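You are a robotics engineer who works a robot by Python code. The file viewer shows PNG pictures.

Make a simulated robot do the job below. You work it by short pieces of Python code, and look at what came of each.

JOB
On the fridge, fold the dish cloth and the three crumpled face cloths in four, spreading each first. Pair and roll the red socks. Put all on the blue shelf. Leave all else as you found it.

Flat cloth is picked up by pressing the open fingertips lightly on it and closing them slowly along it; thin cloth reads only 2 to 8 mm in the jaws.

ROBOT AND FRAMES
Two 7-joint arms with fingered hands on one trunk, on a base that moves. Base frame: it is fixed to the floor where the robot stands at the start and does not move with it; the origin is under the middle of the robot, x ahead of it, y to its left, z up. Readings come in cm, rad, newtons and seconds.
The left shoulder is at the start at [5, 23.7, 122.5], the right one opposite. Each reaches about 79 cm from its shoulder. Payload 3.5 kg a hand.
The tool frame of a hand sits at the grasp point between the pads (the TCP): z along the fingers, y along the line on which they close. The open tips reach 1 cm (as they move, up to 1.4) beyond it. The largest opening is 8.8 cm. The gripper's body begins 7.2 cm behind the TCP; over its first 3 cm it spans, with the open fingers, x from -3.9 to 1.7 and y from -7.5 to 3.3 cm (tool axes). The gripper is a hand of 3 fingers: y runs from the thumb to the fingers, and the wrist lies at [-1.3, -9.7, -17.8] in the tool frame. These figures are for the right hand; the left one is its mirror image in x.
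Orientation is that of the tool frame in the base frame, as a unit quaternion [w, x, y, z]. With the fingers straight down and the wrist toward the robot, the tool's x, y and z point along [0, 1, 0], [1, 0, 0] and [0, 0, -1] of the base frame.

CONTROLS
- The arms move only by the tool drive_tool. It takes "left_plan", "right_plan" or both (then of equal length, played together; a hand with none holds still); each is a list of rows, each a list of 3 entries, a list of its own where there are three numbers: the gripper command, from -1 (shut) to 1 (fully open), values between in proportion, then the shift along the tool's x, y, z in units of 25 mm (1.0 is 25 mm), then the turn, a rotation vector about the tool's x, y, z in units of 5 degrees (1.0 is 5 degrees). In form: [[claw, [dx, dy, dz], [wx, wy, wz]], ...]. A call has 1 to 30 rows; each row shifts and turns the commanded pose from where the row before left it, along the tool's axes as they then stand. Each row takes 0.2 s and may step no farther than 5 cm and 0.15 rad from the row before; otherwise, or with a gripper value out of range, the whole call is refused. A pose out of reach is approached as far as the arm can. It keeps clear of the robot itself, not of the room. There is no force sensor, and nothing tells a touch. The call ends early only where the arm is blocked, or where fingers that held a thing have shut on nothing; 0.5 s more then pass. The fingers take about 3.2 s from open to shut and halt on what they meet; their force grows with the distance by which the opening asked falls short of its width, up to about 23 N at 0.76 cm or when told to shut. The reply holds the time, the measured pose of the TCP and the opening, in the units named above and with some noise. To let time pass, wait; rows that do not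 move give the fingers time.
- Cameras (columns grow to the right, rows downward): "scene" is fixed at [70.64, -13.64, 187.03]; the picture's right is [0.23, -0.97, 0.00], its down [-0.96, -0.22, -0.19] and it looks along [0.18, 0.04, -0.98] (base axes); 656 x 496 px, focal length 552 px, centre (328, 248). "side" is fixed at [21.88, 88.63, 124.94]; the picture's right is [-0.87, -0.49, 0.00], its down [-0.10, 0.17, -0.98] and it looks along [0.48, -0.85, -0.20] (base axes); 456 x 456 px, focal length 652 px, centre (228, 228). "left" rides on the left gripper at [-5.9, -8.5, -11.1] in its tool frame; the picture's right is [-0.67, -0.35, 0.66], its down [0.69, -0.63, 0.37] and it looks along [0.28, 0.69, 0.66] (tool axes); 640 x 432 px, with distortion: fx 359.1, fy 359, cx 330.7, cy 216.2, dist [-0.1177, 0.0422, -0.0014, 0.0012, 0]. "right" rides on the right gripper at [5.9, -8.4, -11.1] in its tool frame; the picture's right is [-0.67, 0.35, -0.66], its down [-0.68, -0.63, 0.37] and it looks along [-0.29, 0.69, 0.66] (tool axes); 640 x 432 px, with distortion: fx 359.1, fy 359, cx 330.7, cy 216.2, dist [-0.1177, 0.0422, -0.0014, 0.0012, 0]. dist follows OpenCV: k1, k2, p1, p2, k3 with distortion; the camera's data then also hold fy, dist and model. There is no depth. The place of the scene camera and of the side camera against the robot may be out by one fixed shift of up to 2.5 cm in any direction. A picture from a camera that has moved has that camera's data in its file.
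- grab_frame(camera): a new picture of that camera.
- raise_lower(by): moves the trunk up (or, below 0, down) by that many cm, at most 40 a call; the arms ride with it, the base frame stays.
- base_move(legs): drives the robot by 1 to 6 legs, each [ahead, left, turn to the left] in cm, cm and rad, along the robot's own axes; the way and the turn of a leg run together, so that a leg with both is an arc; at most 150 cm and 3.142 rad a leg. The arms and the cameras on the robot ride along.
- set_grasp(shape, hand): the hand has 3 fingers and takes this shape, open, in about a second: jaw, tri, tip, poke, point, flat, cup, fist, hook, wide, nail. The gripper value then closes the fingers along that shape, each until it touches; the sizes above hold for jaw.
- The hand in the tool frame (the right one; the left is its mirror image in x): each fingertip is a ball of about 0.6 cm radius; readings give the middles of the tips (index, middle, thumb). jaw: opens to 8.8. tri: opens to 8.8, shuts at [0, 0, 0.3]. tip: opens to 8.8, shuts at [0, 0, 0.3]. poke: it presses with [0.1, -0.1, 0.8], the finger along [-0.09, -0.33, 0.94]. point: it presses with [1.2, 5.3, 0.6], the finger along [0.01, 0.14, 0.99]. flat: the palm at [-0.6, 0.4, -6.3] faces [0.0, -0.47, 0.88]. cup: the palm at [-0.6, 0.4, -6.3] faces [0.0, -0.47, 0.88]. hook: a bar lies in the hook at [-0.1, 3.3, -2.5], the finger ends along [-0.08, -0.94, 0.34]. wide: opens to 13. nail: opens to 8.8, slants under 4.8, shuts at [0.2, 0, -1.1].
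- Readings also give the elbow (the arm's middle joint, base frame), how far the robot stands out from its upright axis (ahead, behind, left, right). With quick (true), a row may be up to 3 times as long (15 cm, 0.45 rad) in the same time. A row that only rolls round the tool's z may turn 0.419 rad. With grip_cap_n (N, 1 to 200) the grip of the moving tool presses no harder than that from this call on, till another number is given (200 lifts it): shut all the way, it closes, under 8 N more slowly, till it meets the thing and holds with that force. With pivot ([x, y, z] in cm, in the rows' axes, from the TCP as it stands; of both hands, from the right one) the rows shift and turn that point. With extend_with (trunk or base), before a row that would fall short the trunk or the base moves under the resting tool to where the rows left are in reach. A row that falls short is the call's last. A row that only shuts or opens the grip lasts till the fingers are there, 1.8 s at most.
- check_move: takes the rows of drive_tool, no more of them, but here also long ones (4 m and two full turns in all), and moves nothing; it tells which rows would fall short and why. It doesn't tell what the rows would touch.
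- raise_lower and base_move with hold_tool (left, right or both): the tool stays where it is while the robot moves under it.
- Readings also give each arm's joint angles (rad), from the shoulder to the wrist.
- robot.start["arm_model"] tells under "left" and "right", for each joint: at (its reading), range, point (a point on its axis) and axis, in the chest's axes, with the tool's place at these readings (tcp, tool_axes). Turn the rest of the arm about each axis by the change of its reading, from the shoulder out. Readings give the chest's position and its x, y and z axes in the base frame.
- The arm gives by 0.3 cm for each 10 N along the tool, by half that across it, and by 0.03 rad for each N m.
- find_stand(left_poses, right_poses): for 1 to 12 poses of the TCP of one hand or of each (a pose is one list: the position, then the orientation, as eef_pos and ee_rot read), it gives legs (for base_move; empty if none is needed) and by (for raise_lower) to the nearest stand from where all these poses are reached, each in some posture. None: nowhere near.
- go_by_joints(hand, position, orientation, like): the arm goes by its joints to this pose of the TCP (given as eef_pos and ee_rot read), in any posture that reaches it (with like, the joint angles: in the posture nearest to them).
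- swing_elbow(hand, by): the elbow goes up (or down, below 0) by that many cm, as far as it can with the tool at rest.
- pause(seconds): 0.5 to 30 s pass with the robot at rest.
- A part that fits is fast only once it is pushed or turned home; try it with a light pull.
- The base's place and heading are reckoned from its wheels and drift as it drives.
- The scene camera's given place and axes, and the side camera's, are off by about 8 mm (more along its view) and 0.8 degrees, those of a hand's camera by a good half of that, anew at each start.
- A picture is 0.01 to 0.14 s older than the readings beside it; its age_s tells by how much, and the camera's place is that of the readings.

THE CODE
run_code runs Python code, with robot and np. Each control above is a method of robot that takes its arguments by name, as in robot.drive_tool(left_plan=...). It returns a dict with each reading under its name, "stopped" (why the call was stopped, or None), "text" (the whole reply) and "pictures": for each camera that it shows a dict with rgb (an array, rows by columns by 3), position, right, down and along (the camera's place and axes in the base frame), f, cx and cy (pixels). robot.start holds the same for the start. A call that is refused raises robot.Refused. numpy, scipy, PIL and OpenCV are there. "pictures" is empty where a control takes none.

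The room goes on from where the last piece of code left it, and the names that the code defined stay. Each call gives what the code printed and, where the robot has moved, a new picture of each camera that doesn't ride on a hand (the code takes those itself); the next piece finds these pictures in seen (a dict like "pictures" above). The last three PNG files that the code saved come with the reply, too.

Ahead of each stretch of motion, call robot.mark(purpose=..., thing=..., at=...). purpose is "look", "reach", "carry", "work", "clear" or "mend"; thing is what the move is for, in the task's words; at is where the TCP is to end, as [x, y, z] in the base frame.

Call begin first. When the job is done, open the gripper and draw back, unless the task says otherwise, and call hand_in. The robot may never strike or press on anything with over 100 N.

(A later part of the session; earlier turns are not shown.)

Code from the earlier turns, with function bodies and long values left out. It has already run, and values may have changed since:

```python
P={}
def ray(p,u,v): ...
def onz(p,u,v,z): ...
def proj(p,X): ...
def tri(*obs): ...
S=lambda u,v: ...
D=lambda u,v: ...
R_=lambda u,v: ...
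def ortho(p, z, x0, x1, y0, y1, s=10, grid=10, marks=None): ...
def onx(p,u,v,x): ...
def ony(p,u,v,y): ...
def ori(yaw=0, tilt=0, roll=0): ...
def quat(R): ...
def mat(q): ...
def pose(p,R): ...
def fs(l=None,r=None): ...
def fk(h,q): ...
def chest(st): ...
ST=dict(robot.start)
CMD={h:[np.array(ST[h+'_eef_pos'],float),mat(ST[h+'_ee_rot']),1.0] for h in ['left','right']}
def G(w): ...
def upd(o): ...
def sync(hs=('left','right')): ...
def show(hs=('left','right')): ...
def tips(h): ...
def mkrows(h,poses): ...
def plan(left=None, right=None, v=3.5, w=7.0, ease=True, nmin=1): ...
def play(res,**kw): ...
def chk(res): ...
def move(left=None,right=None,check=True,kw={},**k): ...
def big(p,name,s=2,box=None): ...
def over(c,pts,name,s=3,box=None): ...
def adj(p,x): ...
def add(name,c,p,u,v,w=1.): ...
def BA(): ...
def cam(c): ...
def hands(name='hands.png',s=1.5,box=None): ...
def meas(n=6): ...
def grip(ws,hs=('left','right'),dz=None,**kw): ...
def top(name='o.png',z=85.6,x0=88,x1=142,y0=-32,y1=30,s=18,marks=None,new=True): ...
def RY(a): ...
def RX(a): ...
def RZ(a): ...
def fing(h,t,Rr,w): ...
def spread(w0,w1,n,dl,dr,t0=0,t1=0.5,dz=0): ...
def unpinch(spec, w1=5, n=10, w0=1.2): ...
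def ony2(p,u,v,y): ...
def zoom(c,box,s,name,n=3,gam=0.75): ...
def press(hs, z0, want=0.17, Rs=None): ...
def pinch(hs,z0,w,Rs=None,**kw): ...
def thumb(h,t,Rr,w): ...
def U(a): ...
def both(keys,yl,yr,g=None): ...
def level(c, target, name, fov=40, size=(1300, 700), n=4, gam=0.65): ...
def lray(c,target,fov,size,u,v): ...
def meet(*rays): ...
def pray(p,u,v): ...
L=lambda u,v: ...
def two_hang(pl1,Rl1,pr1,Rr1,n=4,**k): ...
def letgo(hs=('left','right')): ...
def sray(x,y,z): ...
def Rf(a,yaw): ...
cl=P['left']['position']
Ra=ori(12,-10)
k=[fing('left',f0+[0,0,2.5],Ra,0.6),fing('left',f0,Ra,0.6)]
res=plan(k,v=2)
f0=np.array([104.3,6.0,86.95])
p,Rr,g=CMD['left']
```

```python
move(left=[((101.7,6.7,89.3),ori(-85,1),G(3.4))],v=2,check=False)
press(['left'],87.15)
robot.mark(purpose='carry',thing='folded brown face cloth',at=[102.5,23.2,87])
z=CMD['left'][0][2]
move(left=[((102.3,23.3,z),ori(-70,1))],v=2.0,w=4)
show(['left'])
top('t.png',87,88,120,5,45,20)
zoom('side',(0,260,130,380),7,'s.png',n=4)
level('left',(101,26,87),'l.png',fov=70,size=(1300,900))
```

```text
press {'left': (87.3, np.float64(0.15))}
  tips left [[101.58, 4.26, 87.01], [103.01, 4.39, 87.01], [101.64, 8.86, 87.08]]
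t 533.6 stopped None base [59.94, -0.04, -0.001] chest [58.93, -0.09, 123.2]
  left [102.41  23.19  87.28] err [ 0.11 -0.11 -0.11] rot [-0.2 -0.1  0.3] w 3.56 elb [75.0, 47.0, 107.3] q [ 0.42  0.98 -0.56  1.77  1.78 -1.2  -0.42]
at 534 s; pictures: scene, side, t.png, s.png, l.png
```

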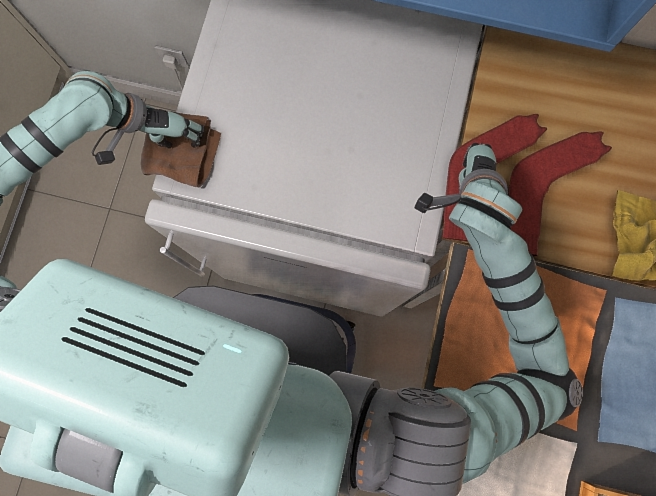

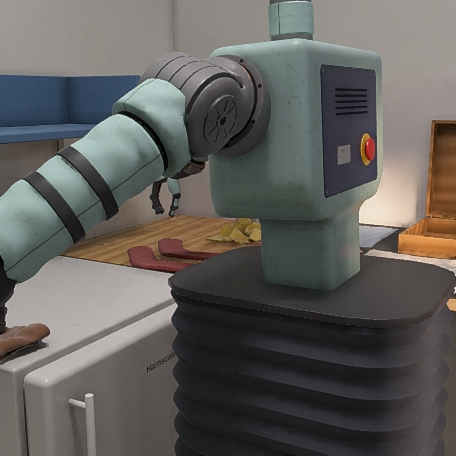

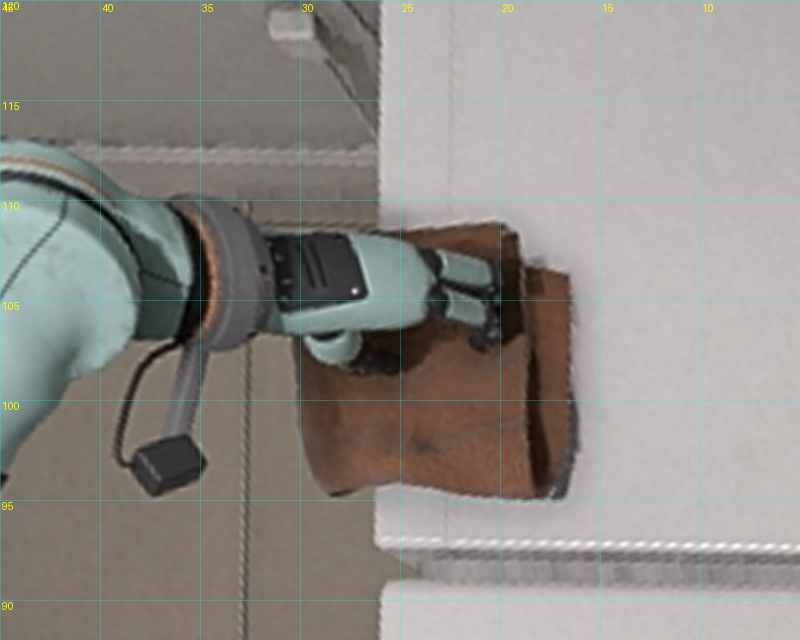

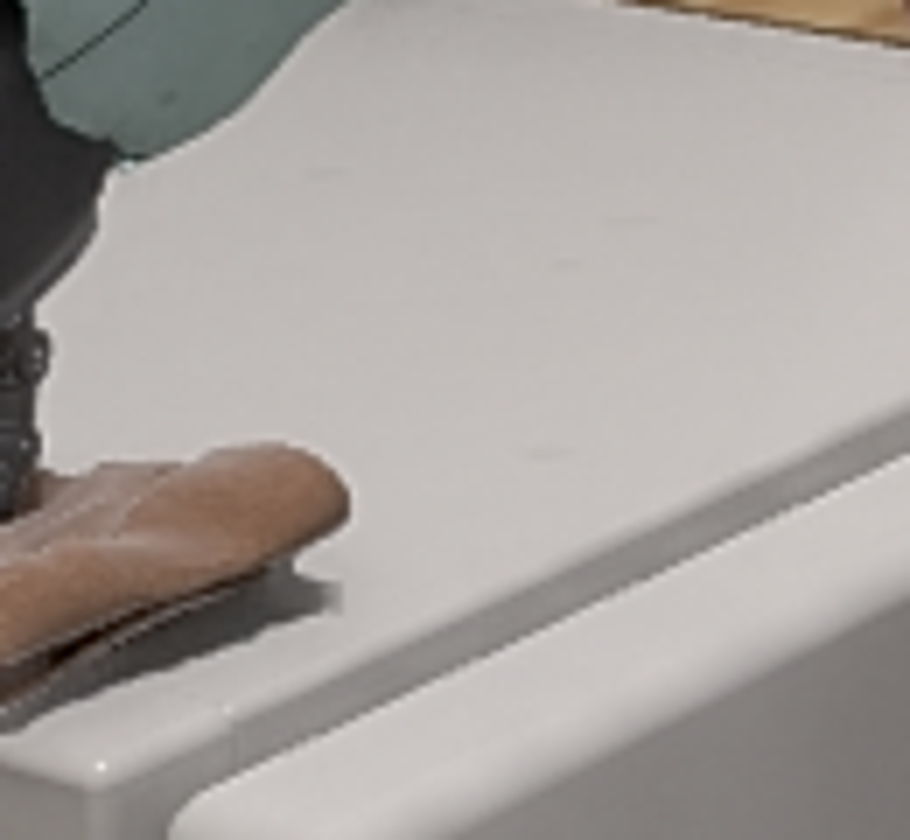

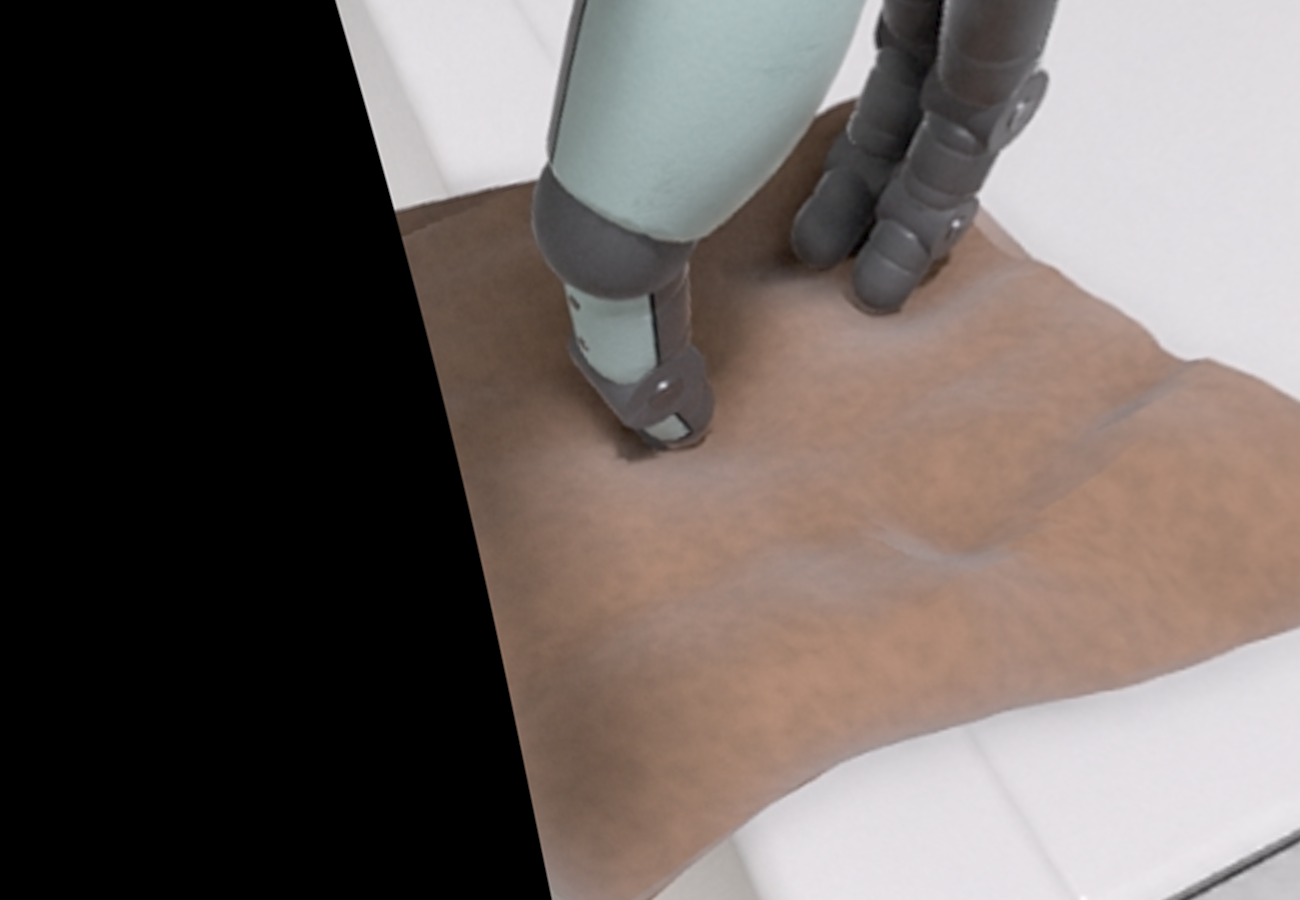

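```python
p,Rr,g=CMD['left']
move(left=[(p+np.array([0,0.8,0]),Rr)],v=0.8,ease=False,check=False)
robot.mark(purpose='reach',thing='folded brown face cloth',at=[101.8,33,85])
Rc=ori(-80,55)
p,Rr,g=CMD['left']
a=thumb('left',(101.0,35.0,82.8),Rc,5.5)
move(left=[(p+np.array([0,0.3,3.2]),ori(-71,6),G(4.5)),((101.5,33,91),ori(-76,32),G(5.5)),a],v=2.5)
show(['left']); print(tips('left'))
level('left',(101.5,28,86),'l.png',fov=75,size=(1300,900))
top('t.png',87,88,120,5,45,20)
```

```text
t 537.0 stopped None base [59.94, -0.04, -0.001] chest [59.0, -0.04, 123.25]
  left [101.44  33.2   85.4 ] err [ 0.13 -0.02 -0.25] rot [0.1 0.2 0.3] w 5.34 elb [77.7, 39.2, 101.2] q [ 0.46  0.56  0.28  0.58  2.86 -2.47 -1.01]
[[101.32  30.91  87.93]
 [102.82  31.3   88.  ]
 [101.14  34.97  82.53]]
at 537 s; pictures: scene, side, l.png, t.png
```

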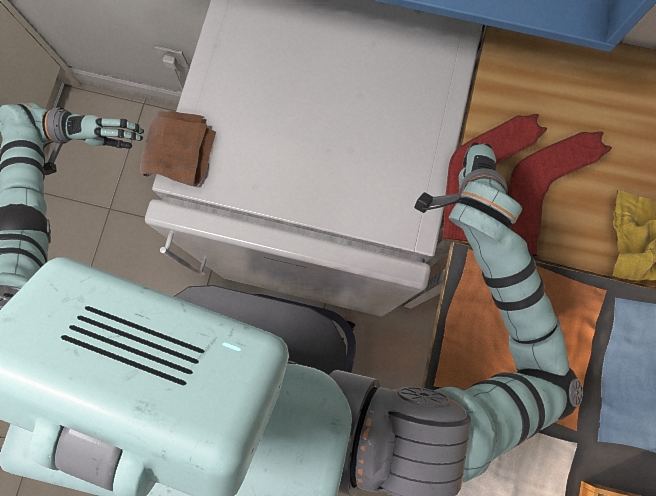

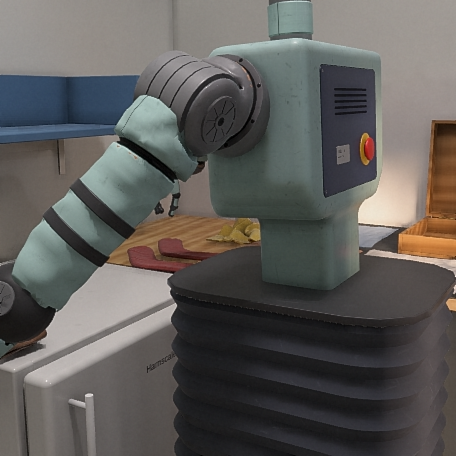

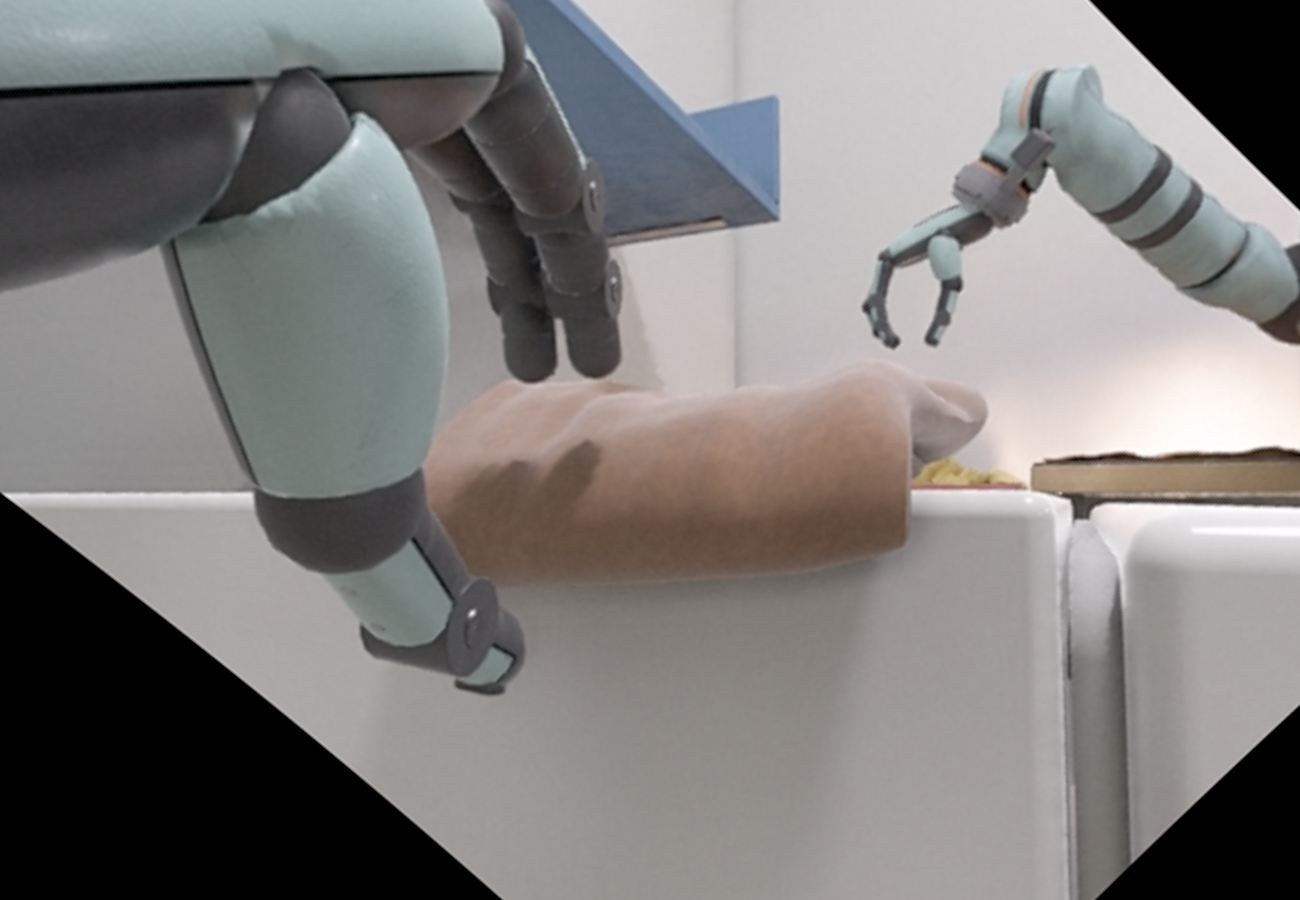

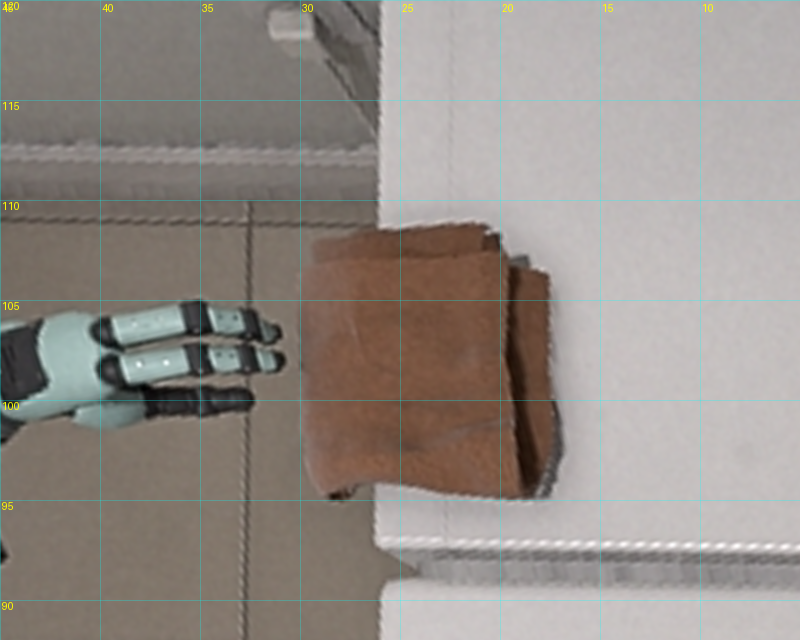

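```python
robot.mark(purpose='reach',thing='folded brown face cloth',at=[101.8,28,85.5])
move(left=[thumb('left',(101.3,32.5,82.0),Rc,7),thumb('left',(101.7,28.3,82.2),Rc,7)],v=1.5)
ws=[6.6,6.0,5.4,4.8,4.2,3.6,3.0,2.4,1.8,1.3]
zs=np.interp(range(10),[0,4,9],[82.8,84.9,85.6])
res={'left':[thumb('left',(101.7,28.3,z),Rc,w) for z,w in zip(zs,ws)]}
p,Rr,_=thumb('left',(101.7,28.3,85.6),Rc,0.8)
res['left']+=[(p,Rr,-1),(p,Rr,-1)]
play(res); show(['left']); print(tips('left'),ST['left_fingertips'])
level('left',(101.5,26,86),'l.png',fov=75,size=(1300,900))
top('t.png',87,88,120,5,45,20)
```

```text
t 541.5 stopped None base [59.94, -0.04, -0.001] chest [58.92, -0.08, 123.24]
  left [101.84  27.86  86.33] err [ 0.06  0.02 -0.19] rot [0.1 0.1 0.3] w 0.6 elb [74.6, 36.6, 98.1] q [ 0.34  0.44  0.28  0.92  2.7  -2.24 -1.  ]
[[101.49  26.94  86.86]
 [102.99  27.    86.89]
 [101.78  28.36  84.91]] [[-0.51, 0.92, 0.38], [0.98, 1.07, 0.54], [0.03, -1.45, 0.4]]
at 542 s; pictures: scene, side, l.png, t.png
```

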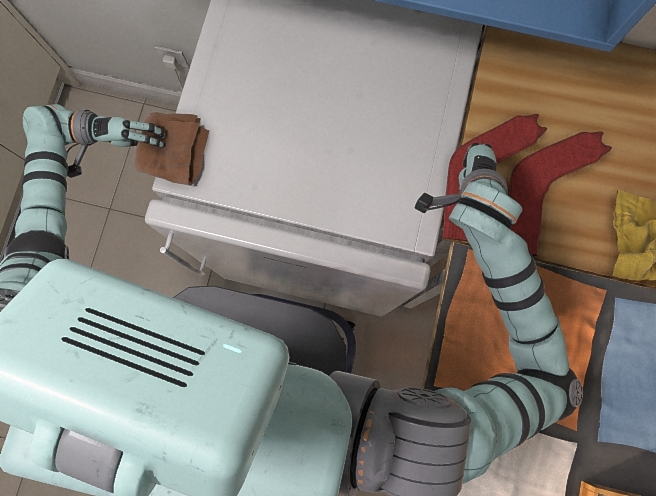

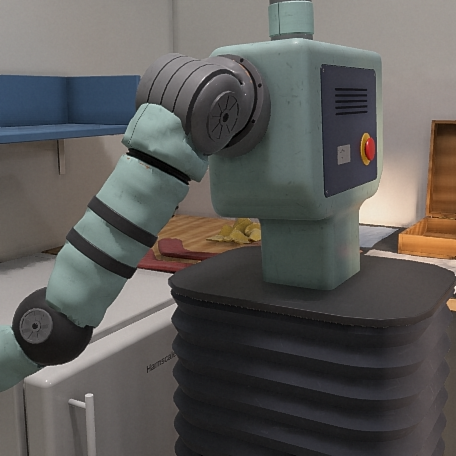

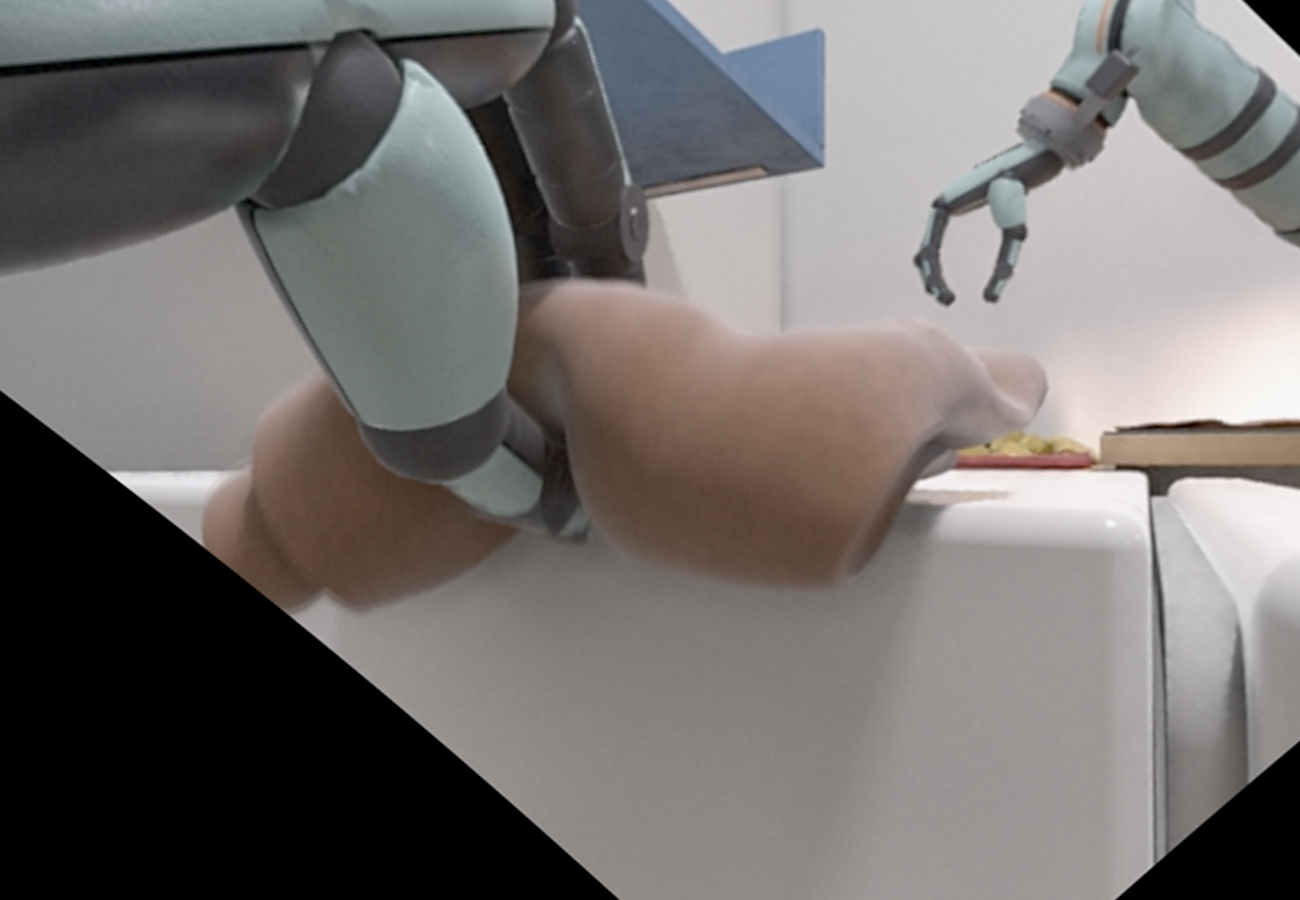

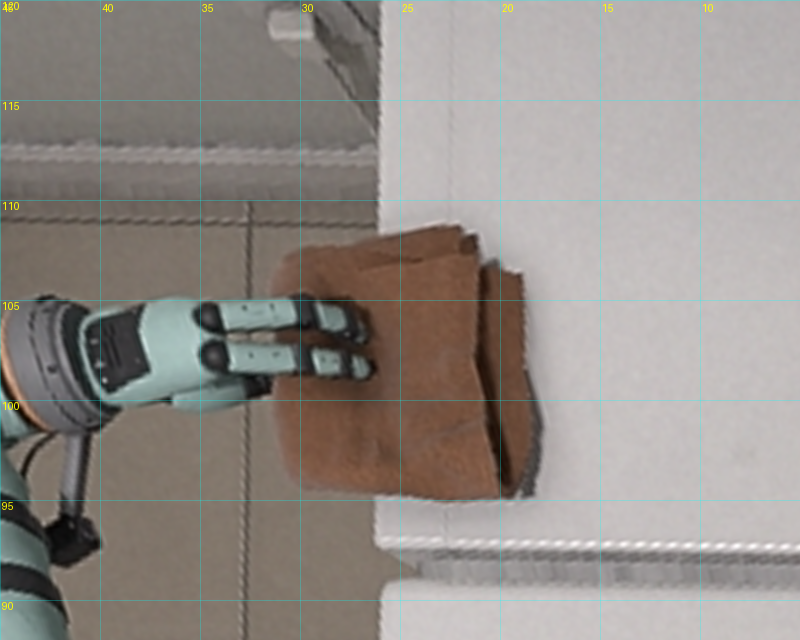

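```python
robot.mark(purpose='carry',thing='folded brown face cloth',at=[127,-4,119.3])
Y=-18
ks=[((102,27,90),ori(-78,55)),((102,22,101),ori(-65,52)),((104,12,116),ori(-40,52)),((109,2.5,127),ori(Y,52)),((116,-0.5,129.3),ori(Y,54))]
ks2=[((134,-6.5,127.3),ori(Y,58)),((132,-5.8,125.5),ori(Y,55)),((129.3,-4.9,123.2),ori(Y,50)),((127.3,-4.2,120.6),ori(Y,45)),((126.7,-4,119.4),ori(Y,43))]
print(chk(plan(ks+ks2)))
move(left=ks,v=2.8,w=5)
show(['left'])
level('left',np.array(CMD['left'][0])+[2,0,-4],'l.png',fov=90,size=(1300,900))
zoom('side',(0,100,230,330),4,'s.png',n=3)
```

```text
True
t 546.8 stopped None base [59.94, -0.04, -0.001] chest [59.04, -0.17, 123.17]
  left [116.27  -0.64 128.99] err [ 0.27 -0.14 -0.31] rot [0.1 0.3 0.4] w 0.14 elb [91.4, 24.4, 110.0] q [ 1.07  0.24 -0.4   1.96  0.41 -1.51  1.04]
at 547 s; pictures: scene, side, l.png, s.png
```

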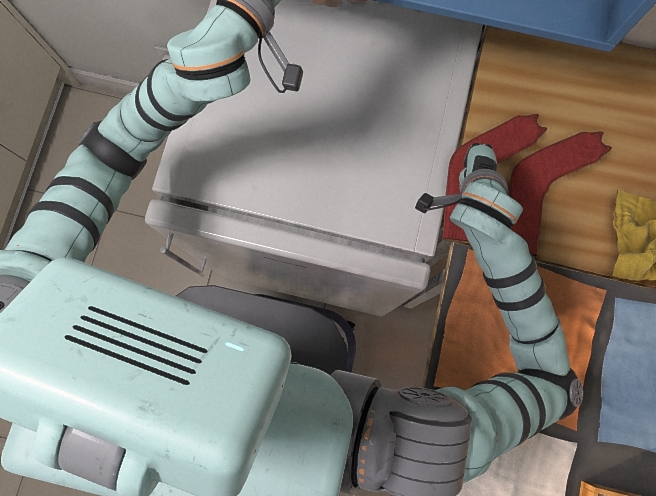

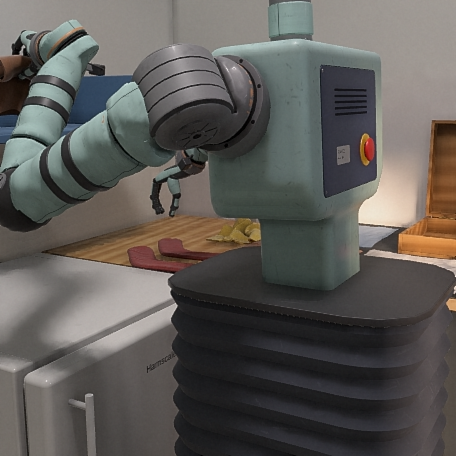

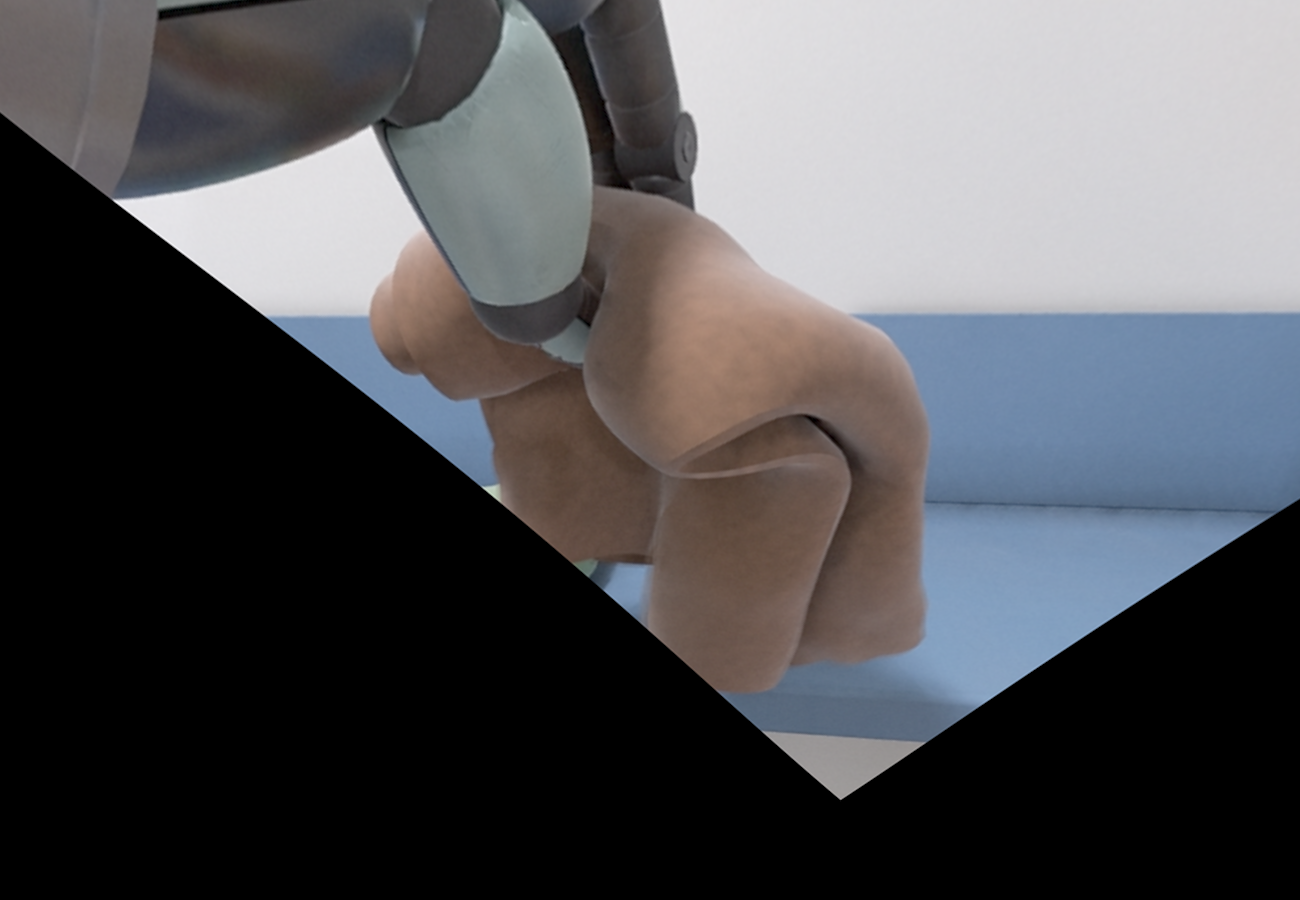

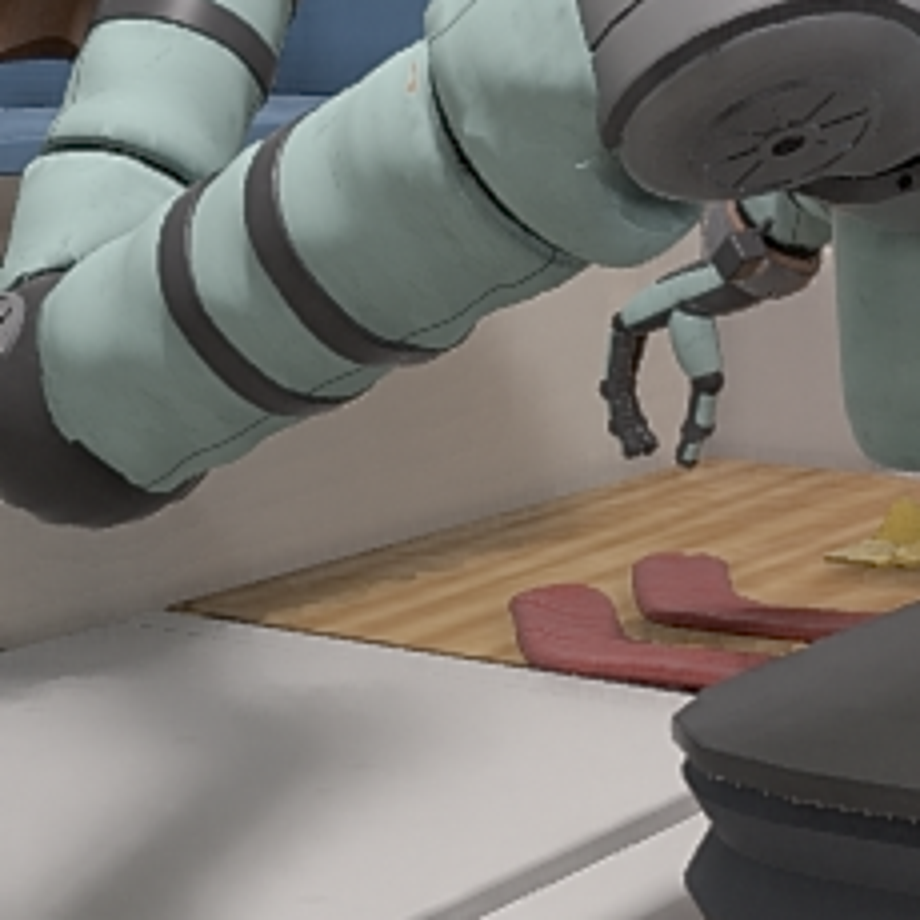

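```python
ks2=[((134,-7.3,127.0),ori(Y,58)),((132.3,-6.8,124.8),ori(Y,55)),((129.6,-5.9,122.8),ori(Y,50)),((127.5,-5.2,120.6),ori(Y,45)),((126.9,-5,119.5),ori(Y,43))]
move(left=ks2,v=2.0,w=4)
show(['left']); print(tips('left'))
level('left',np.array(CMD['left'][0])+[3,0,-1],'l.png',fov=90,size=(1300,900))
zoom('side',(0,60,160,200),6,'s.png',n=3)
```

```text
t 551.2 stopped None base [59.94, -0.04, -0.001] chest [59.02, -0.2, 123.24]
  left [127.16  -5.14 119.19] err [ 0.26 -0.14 -0.31] rot [ 0.2 -0.1  0.3] w 0.1 elb [93.0, 22.6, 113.5] q [ 1.21  0.23 -0.58  1.36  0.35 -1.11  1.05]
[[127.53  -5.66 119.26]
 [128.18  -4.99 119.24]
 [126.6   -4.36 118.06]]
at 551 s; pictures: scene, side, l.png, s.png
```

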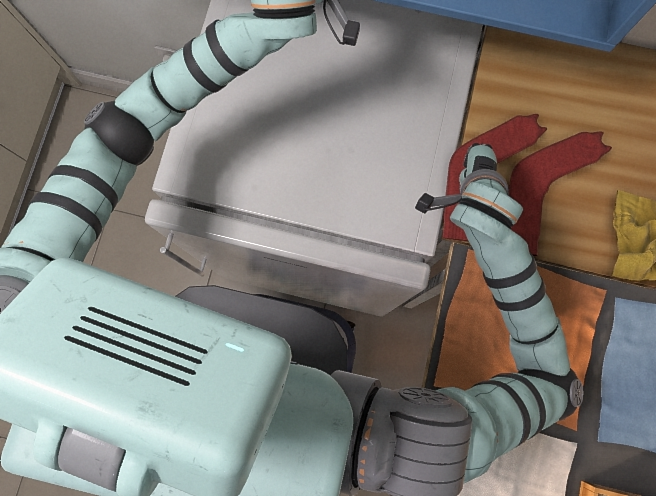

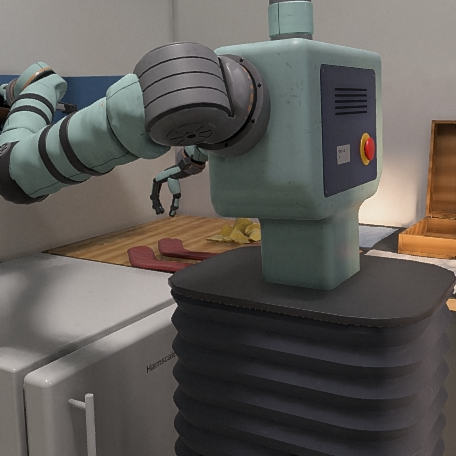

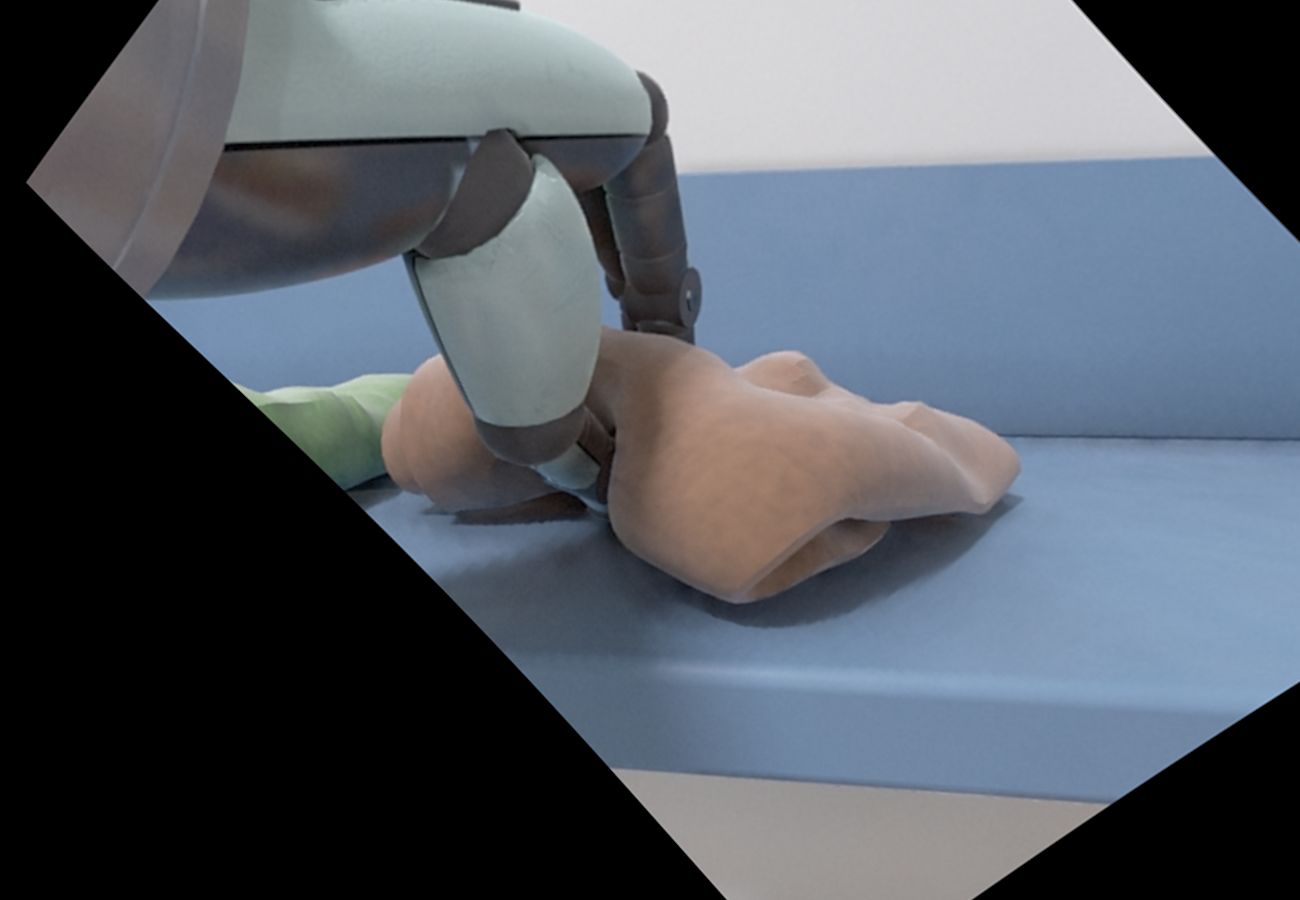

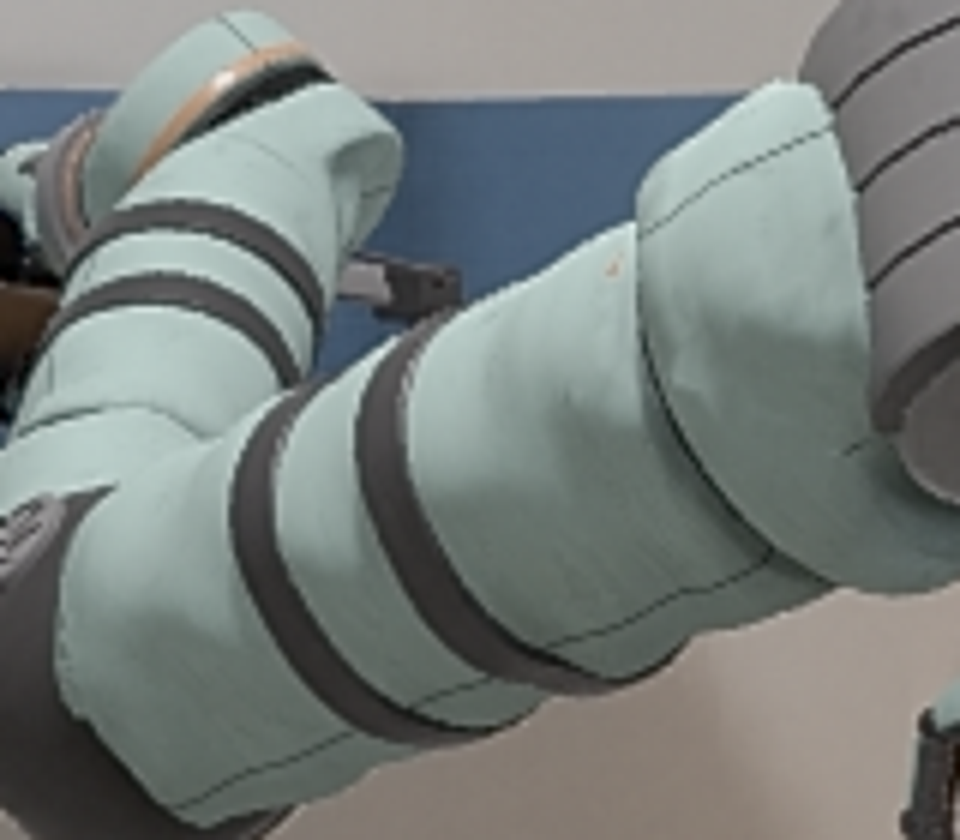

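```python
robot.mark(purpose='clear',thing='folded brown face cloth',at=[116,-1.5,121])
Rr=CMD['left'][1]
t0=np.array([126.35,-4.3,118.3])
play({'left':[thumb('left',t0,Rr,w) for w in [1.3,2.0,2.7,3.4,4.1,4.8,5.5,6.0]]})
d=np.array([-np.cos(np.radians(Y)),-np.sin(np.radians(Y)),0])
move(left=[thumb('left',t0+d*4.5,Rr,6)],v=1.3,check=False)
show(['left']); print(tips('left'))
level('left',(128,-5,118.5),'l.png',fov=90,size=(1300,900))
```

```text
t 555.5 stopped None base [59.94, -0.04, -0.001] chest [59.03, -0.2, 123.24]
  left [124.76  -3.67 120.6 ] err [ 0.27  0.03 -0.28] rot [0.3 0.1 0.3] w 6.1 elb [92.6, 23.8, 112.5] q [ 1.16  0.26 -0.54  1.52  0.41 -1.24  1.05]
[[127.28  -5.05 122.85]
 [127.79  -3.71 122.84]
 [122.42  -2.9  117.92]]
at 556 s; pictures: scene, side, l.png
```

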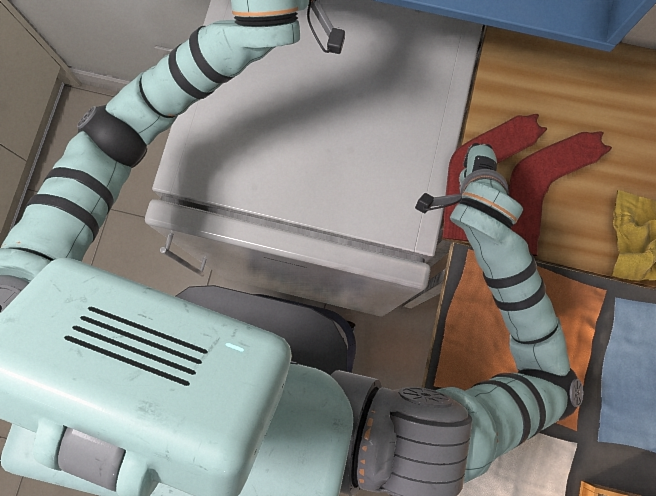

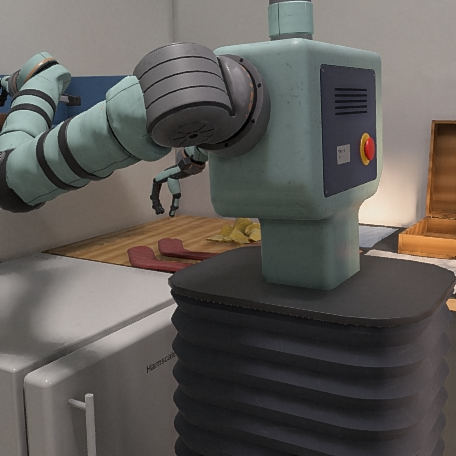

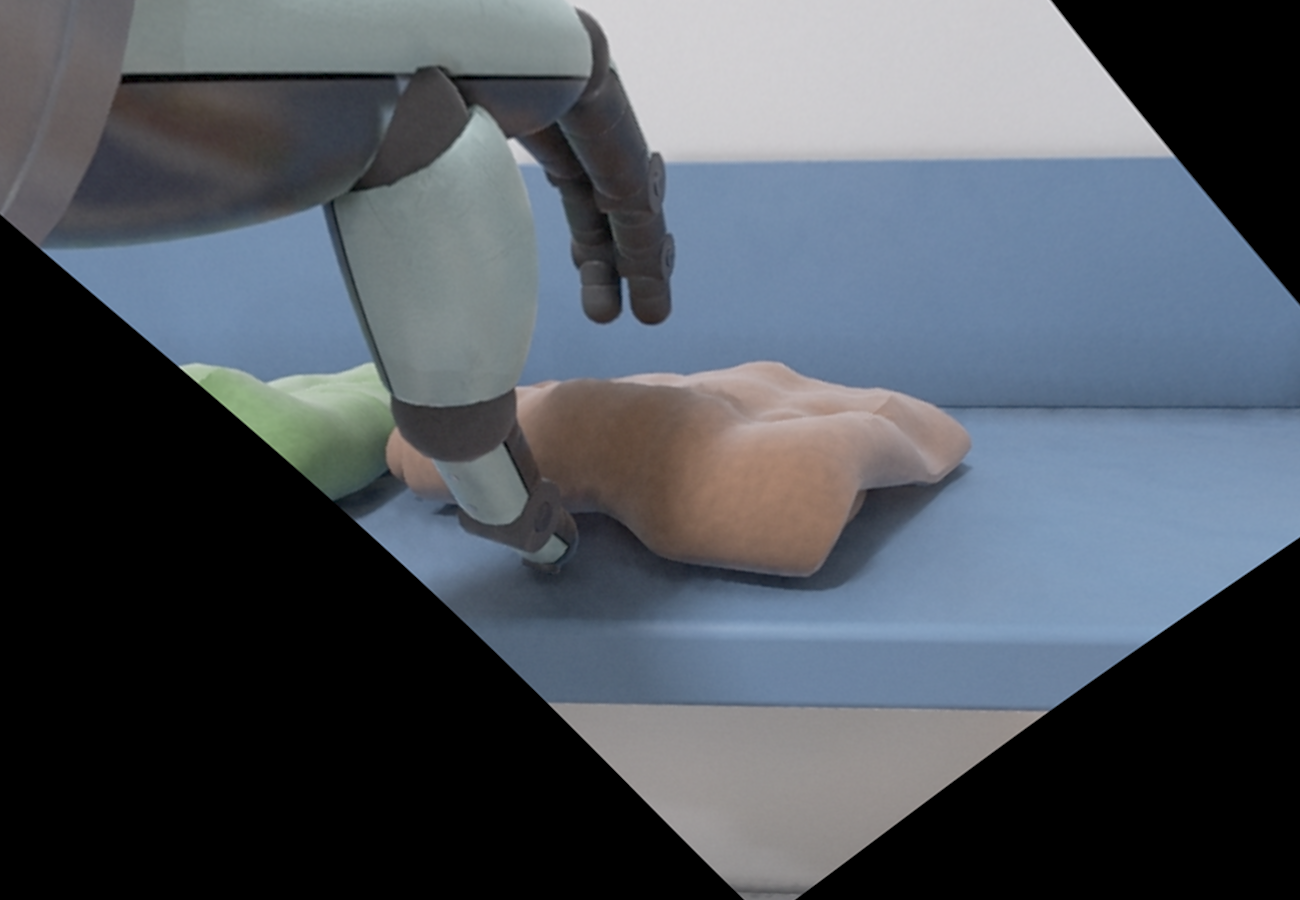

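```python
move(left=[((121,-2,124),ori(-18,38)),((116,1,130),ori(-22,12),G(3.2))],v=3)
p=cam('left'); big(p,'l.png',2)
ortho(p,118.5,117,144,-22,42,18,grid=5).save('o.png')
top('t.png',86,88,130,-92,-22,16)
```

```text
at 557 s; pictures: scene, side, l.png, o.png, t.png
```

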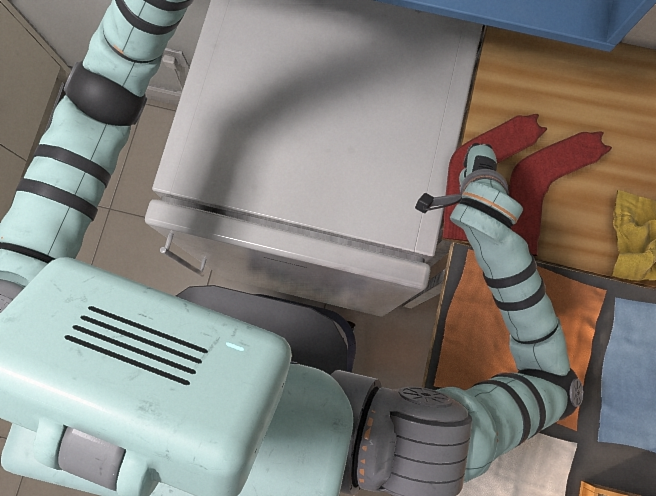

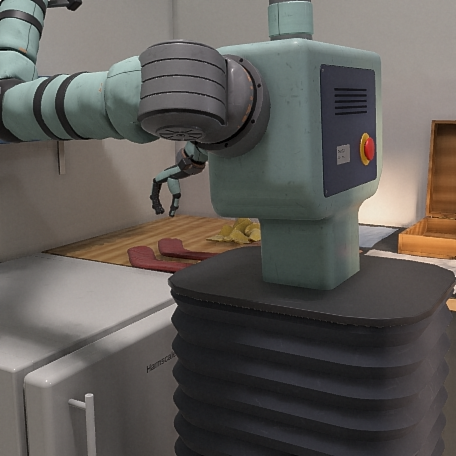

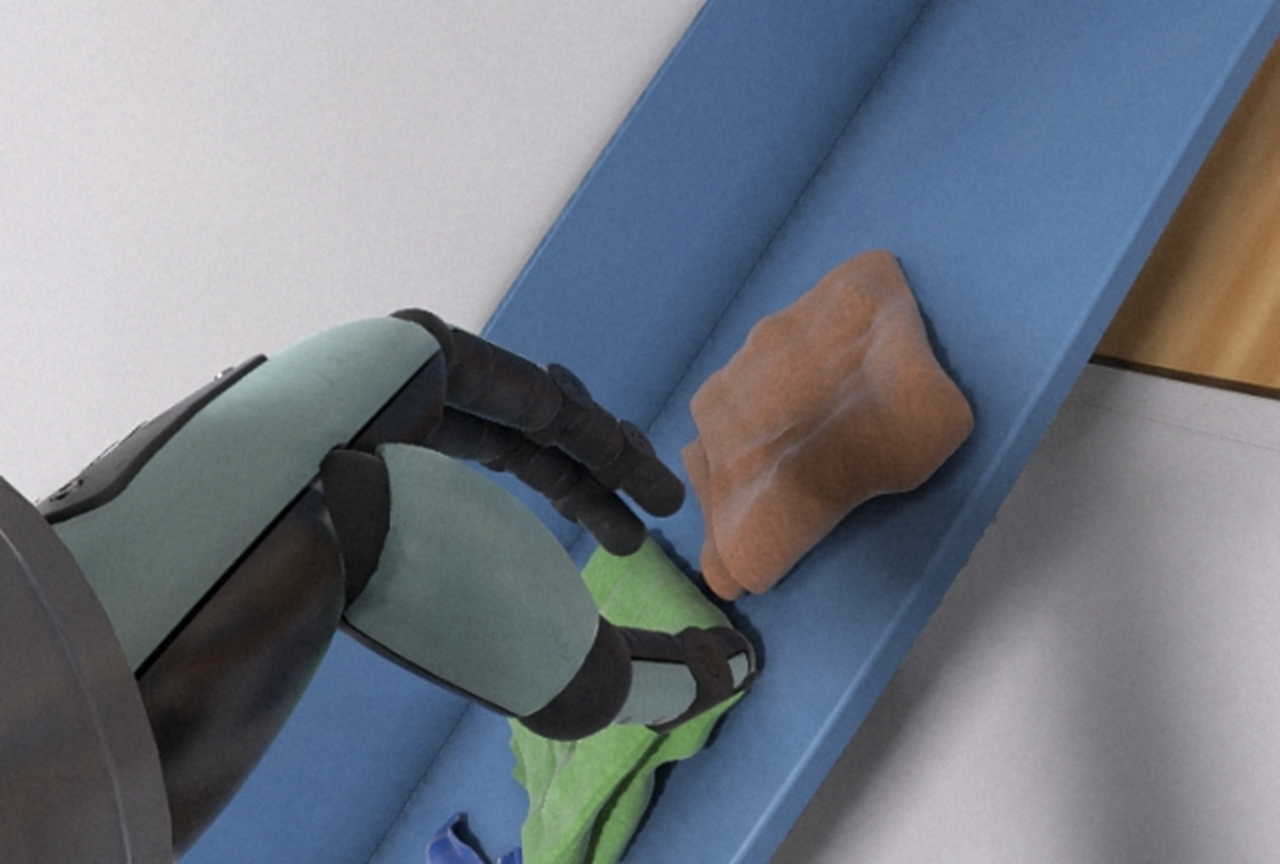

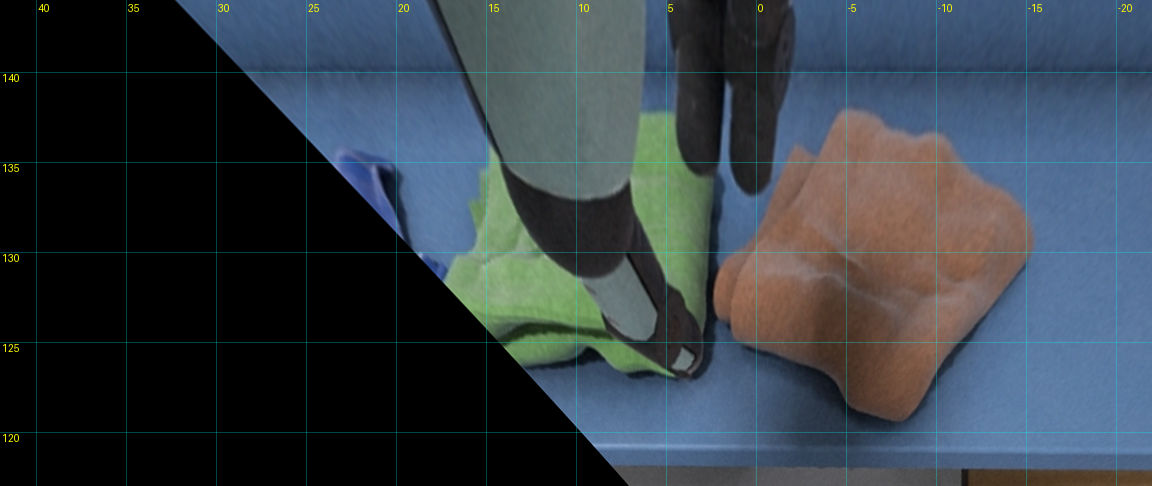

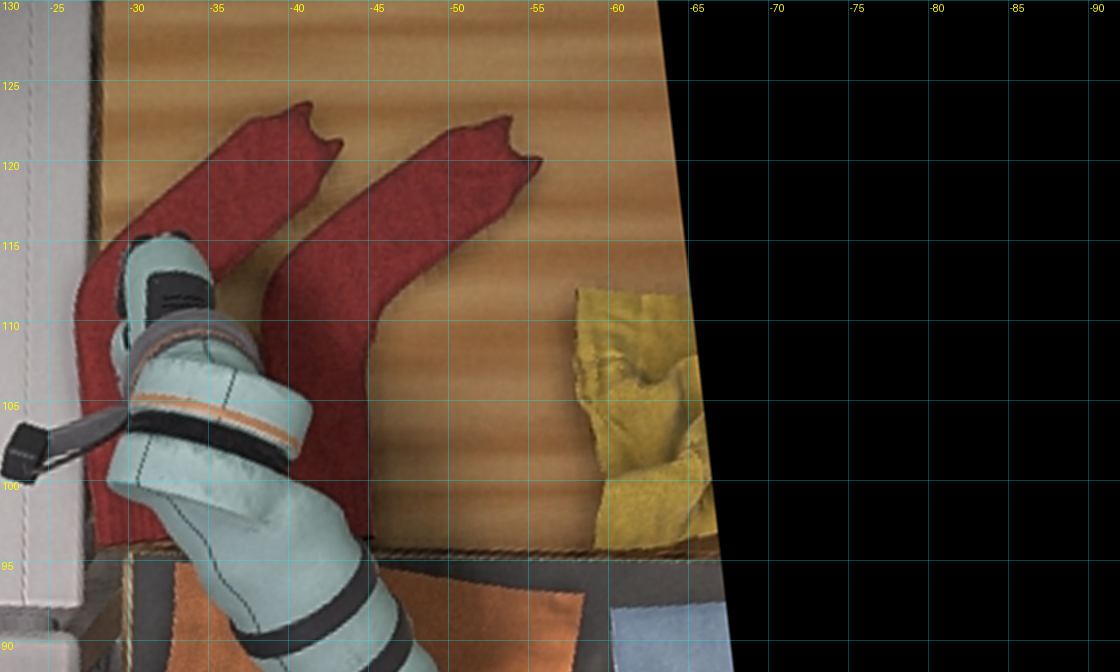

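```python
s=cam('side')
print('box',onz(s,400,251,88.7),onz(s,420,257,88.7))
Ry=ori(45,1)
kr=[((106,-42,101),ori(15,3),G(4.2)),((109.5,-61,95),Ry,G(4.2)),((109.5,-61,86),Ry)]
print(robot.check_move(right_plan=mkrows('right',[(np.array(k[0],float),k[1],0) for k in kr]))['text'])
big(cam('right'),'r.png',2)
```

```text
box [ 59.46 -58.26  88.7 ] [ 54.11 -54.82  88.7 ]
right hand would fall short: row 2, 3 (row 2: the arm is stretched; short by 1.4 cm and 0.035 rad; the last pose is in reach with the trunk moved by -10.0 cm; with extend_with the robot looks for a place from which the rows are in reach)
right fingertips at the last pose, as now bent (base frame): [[110.2, -59.6, 85.4], [111.1, -60.6, 85.5], [108.0, -62.5, 85.4]]
at 557 s; pictures: scene, side, r.png
```

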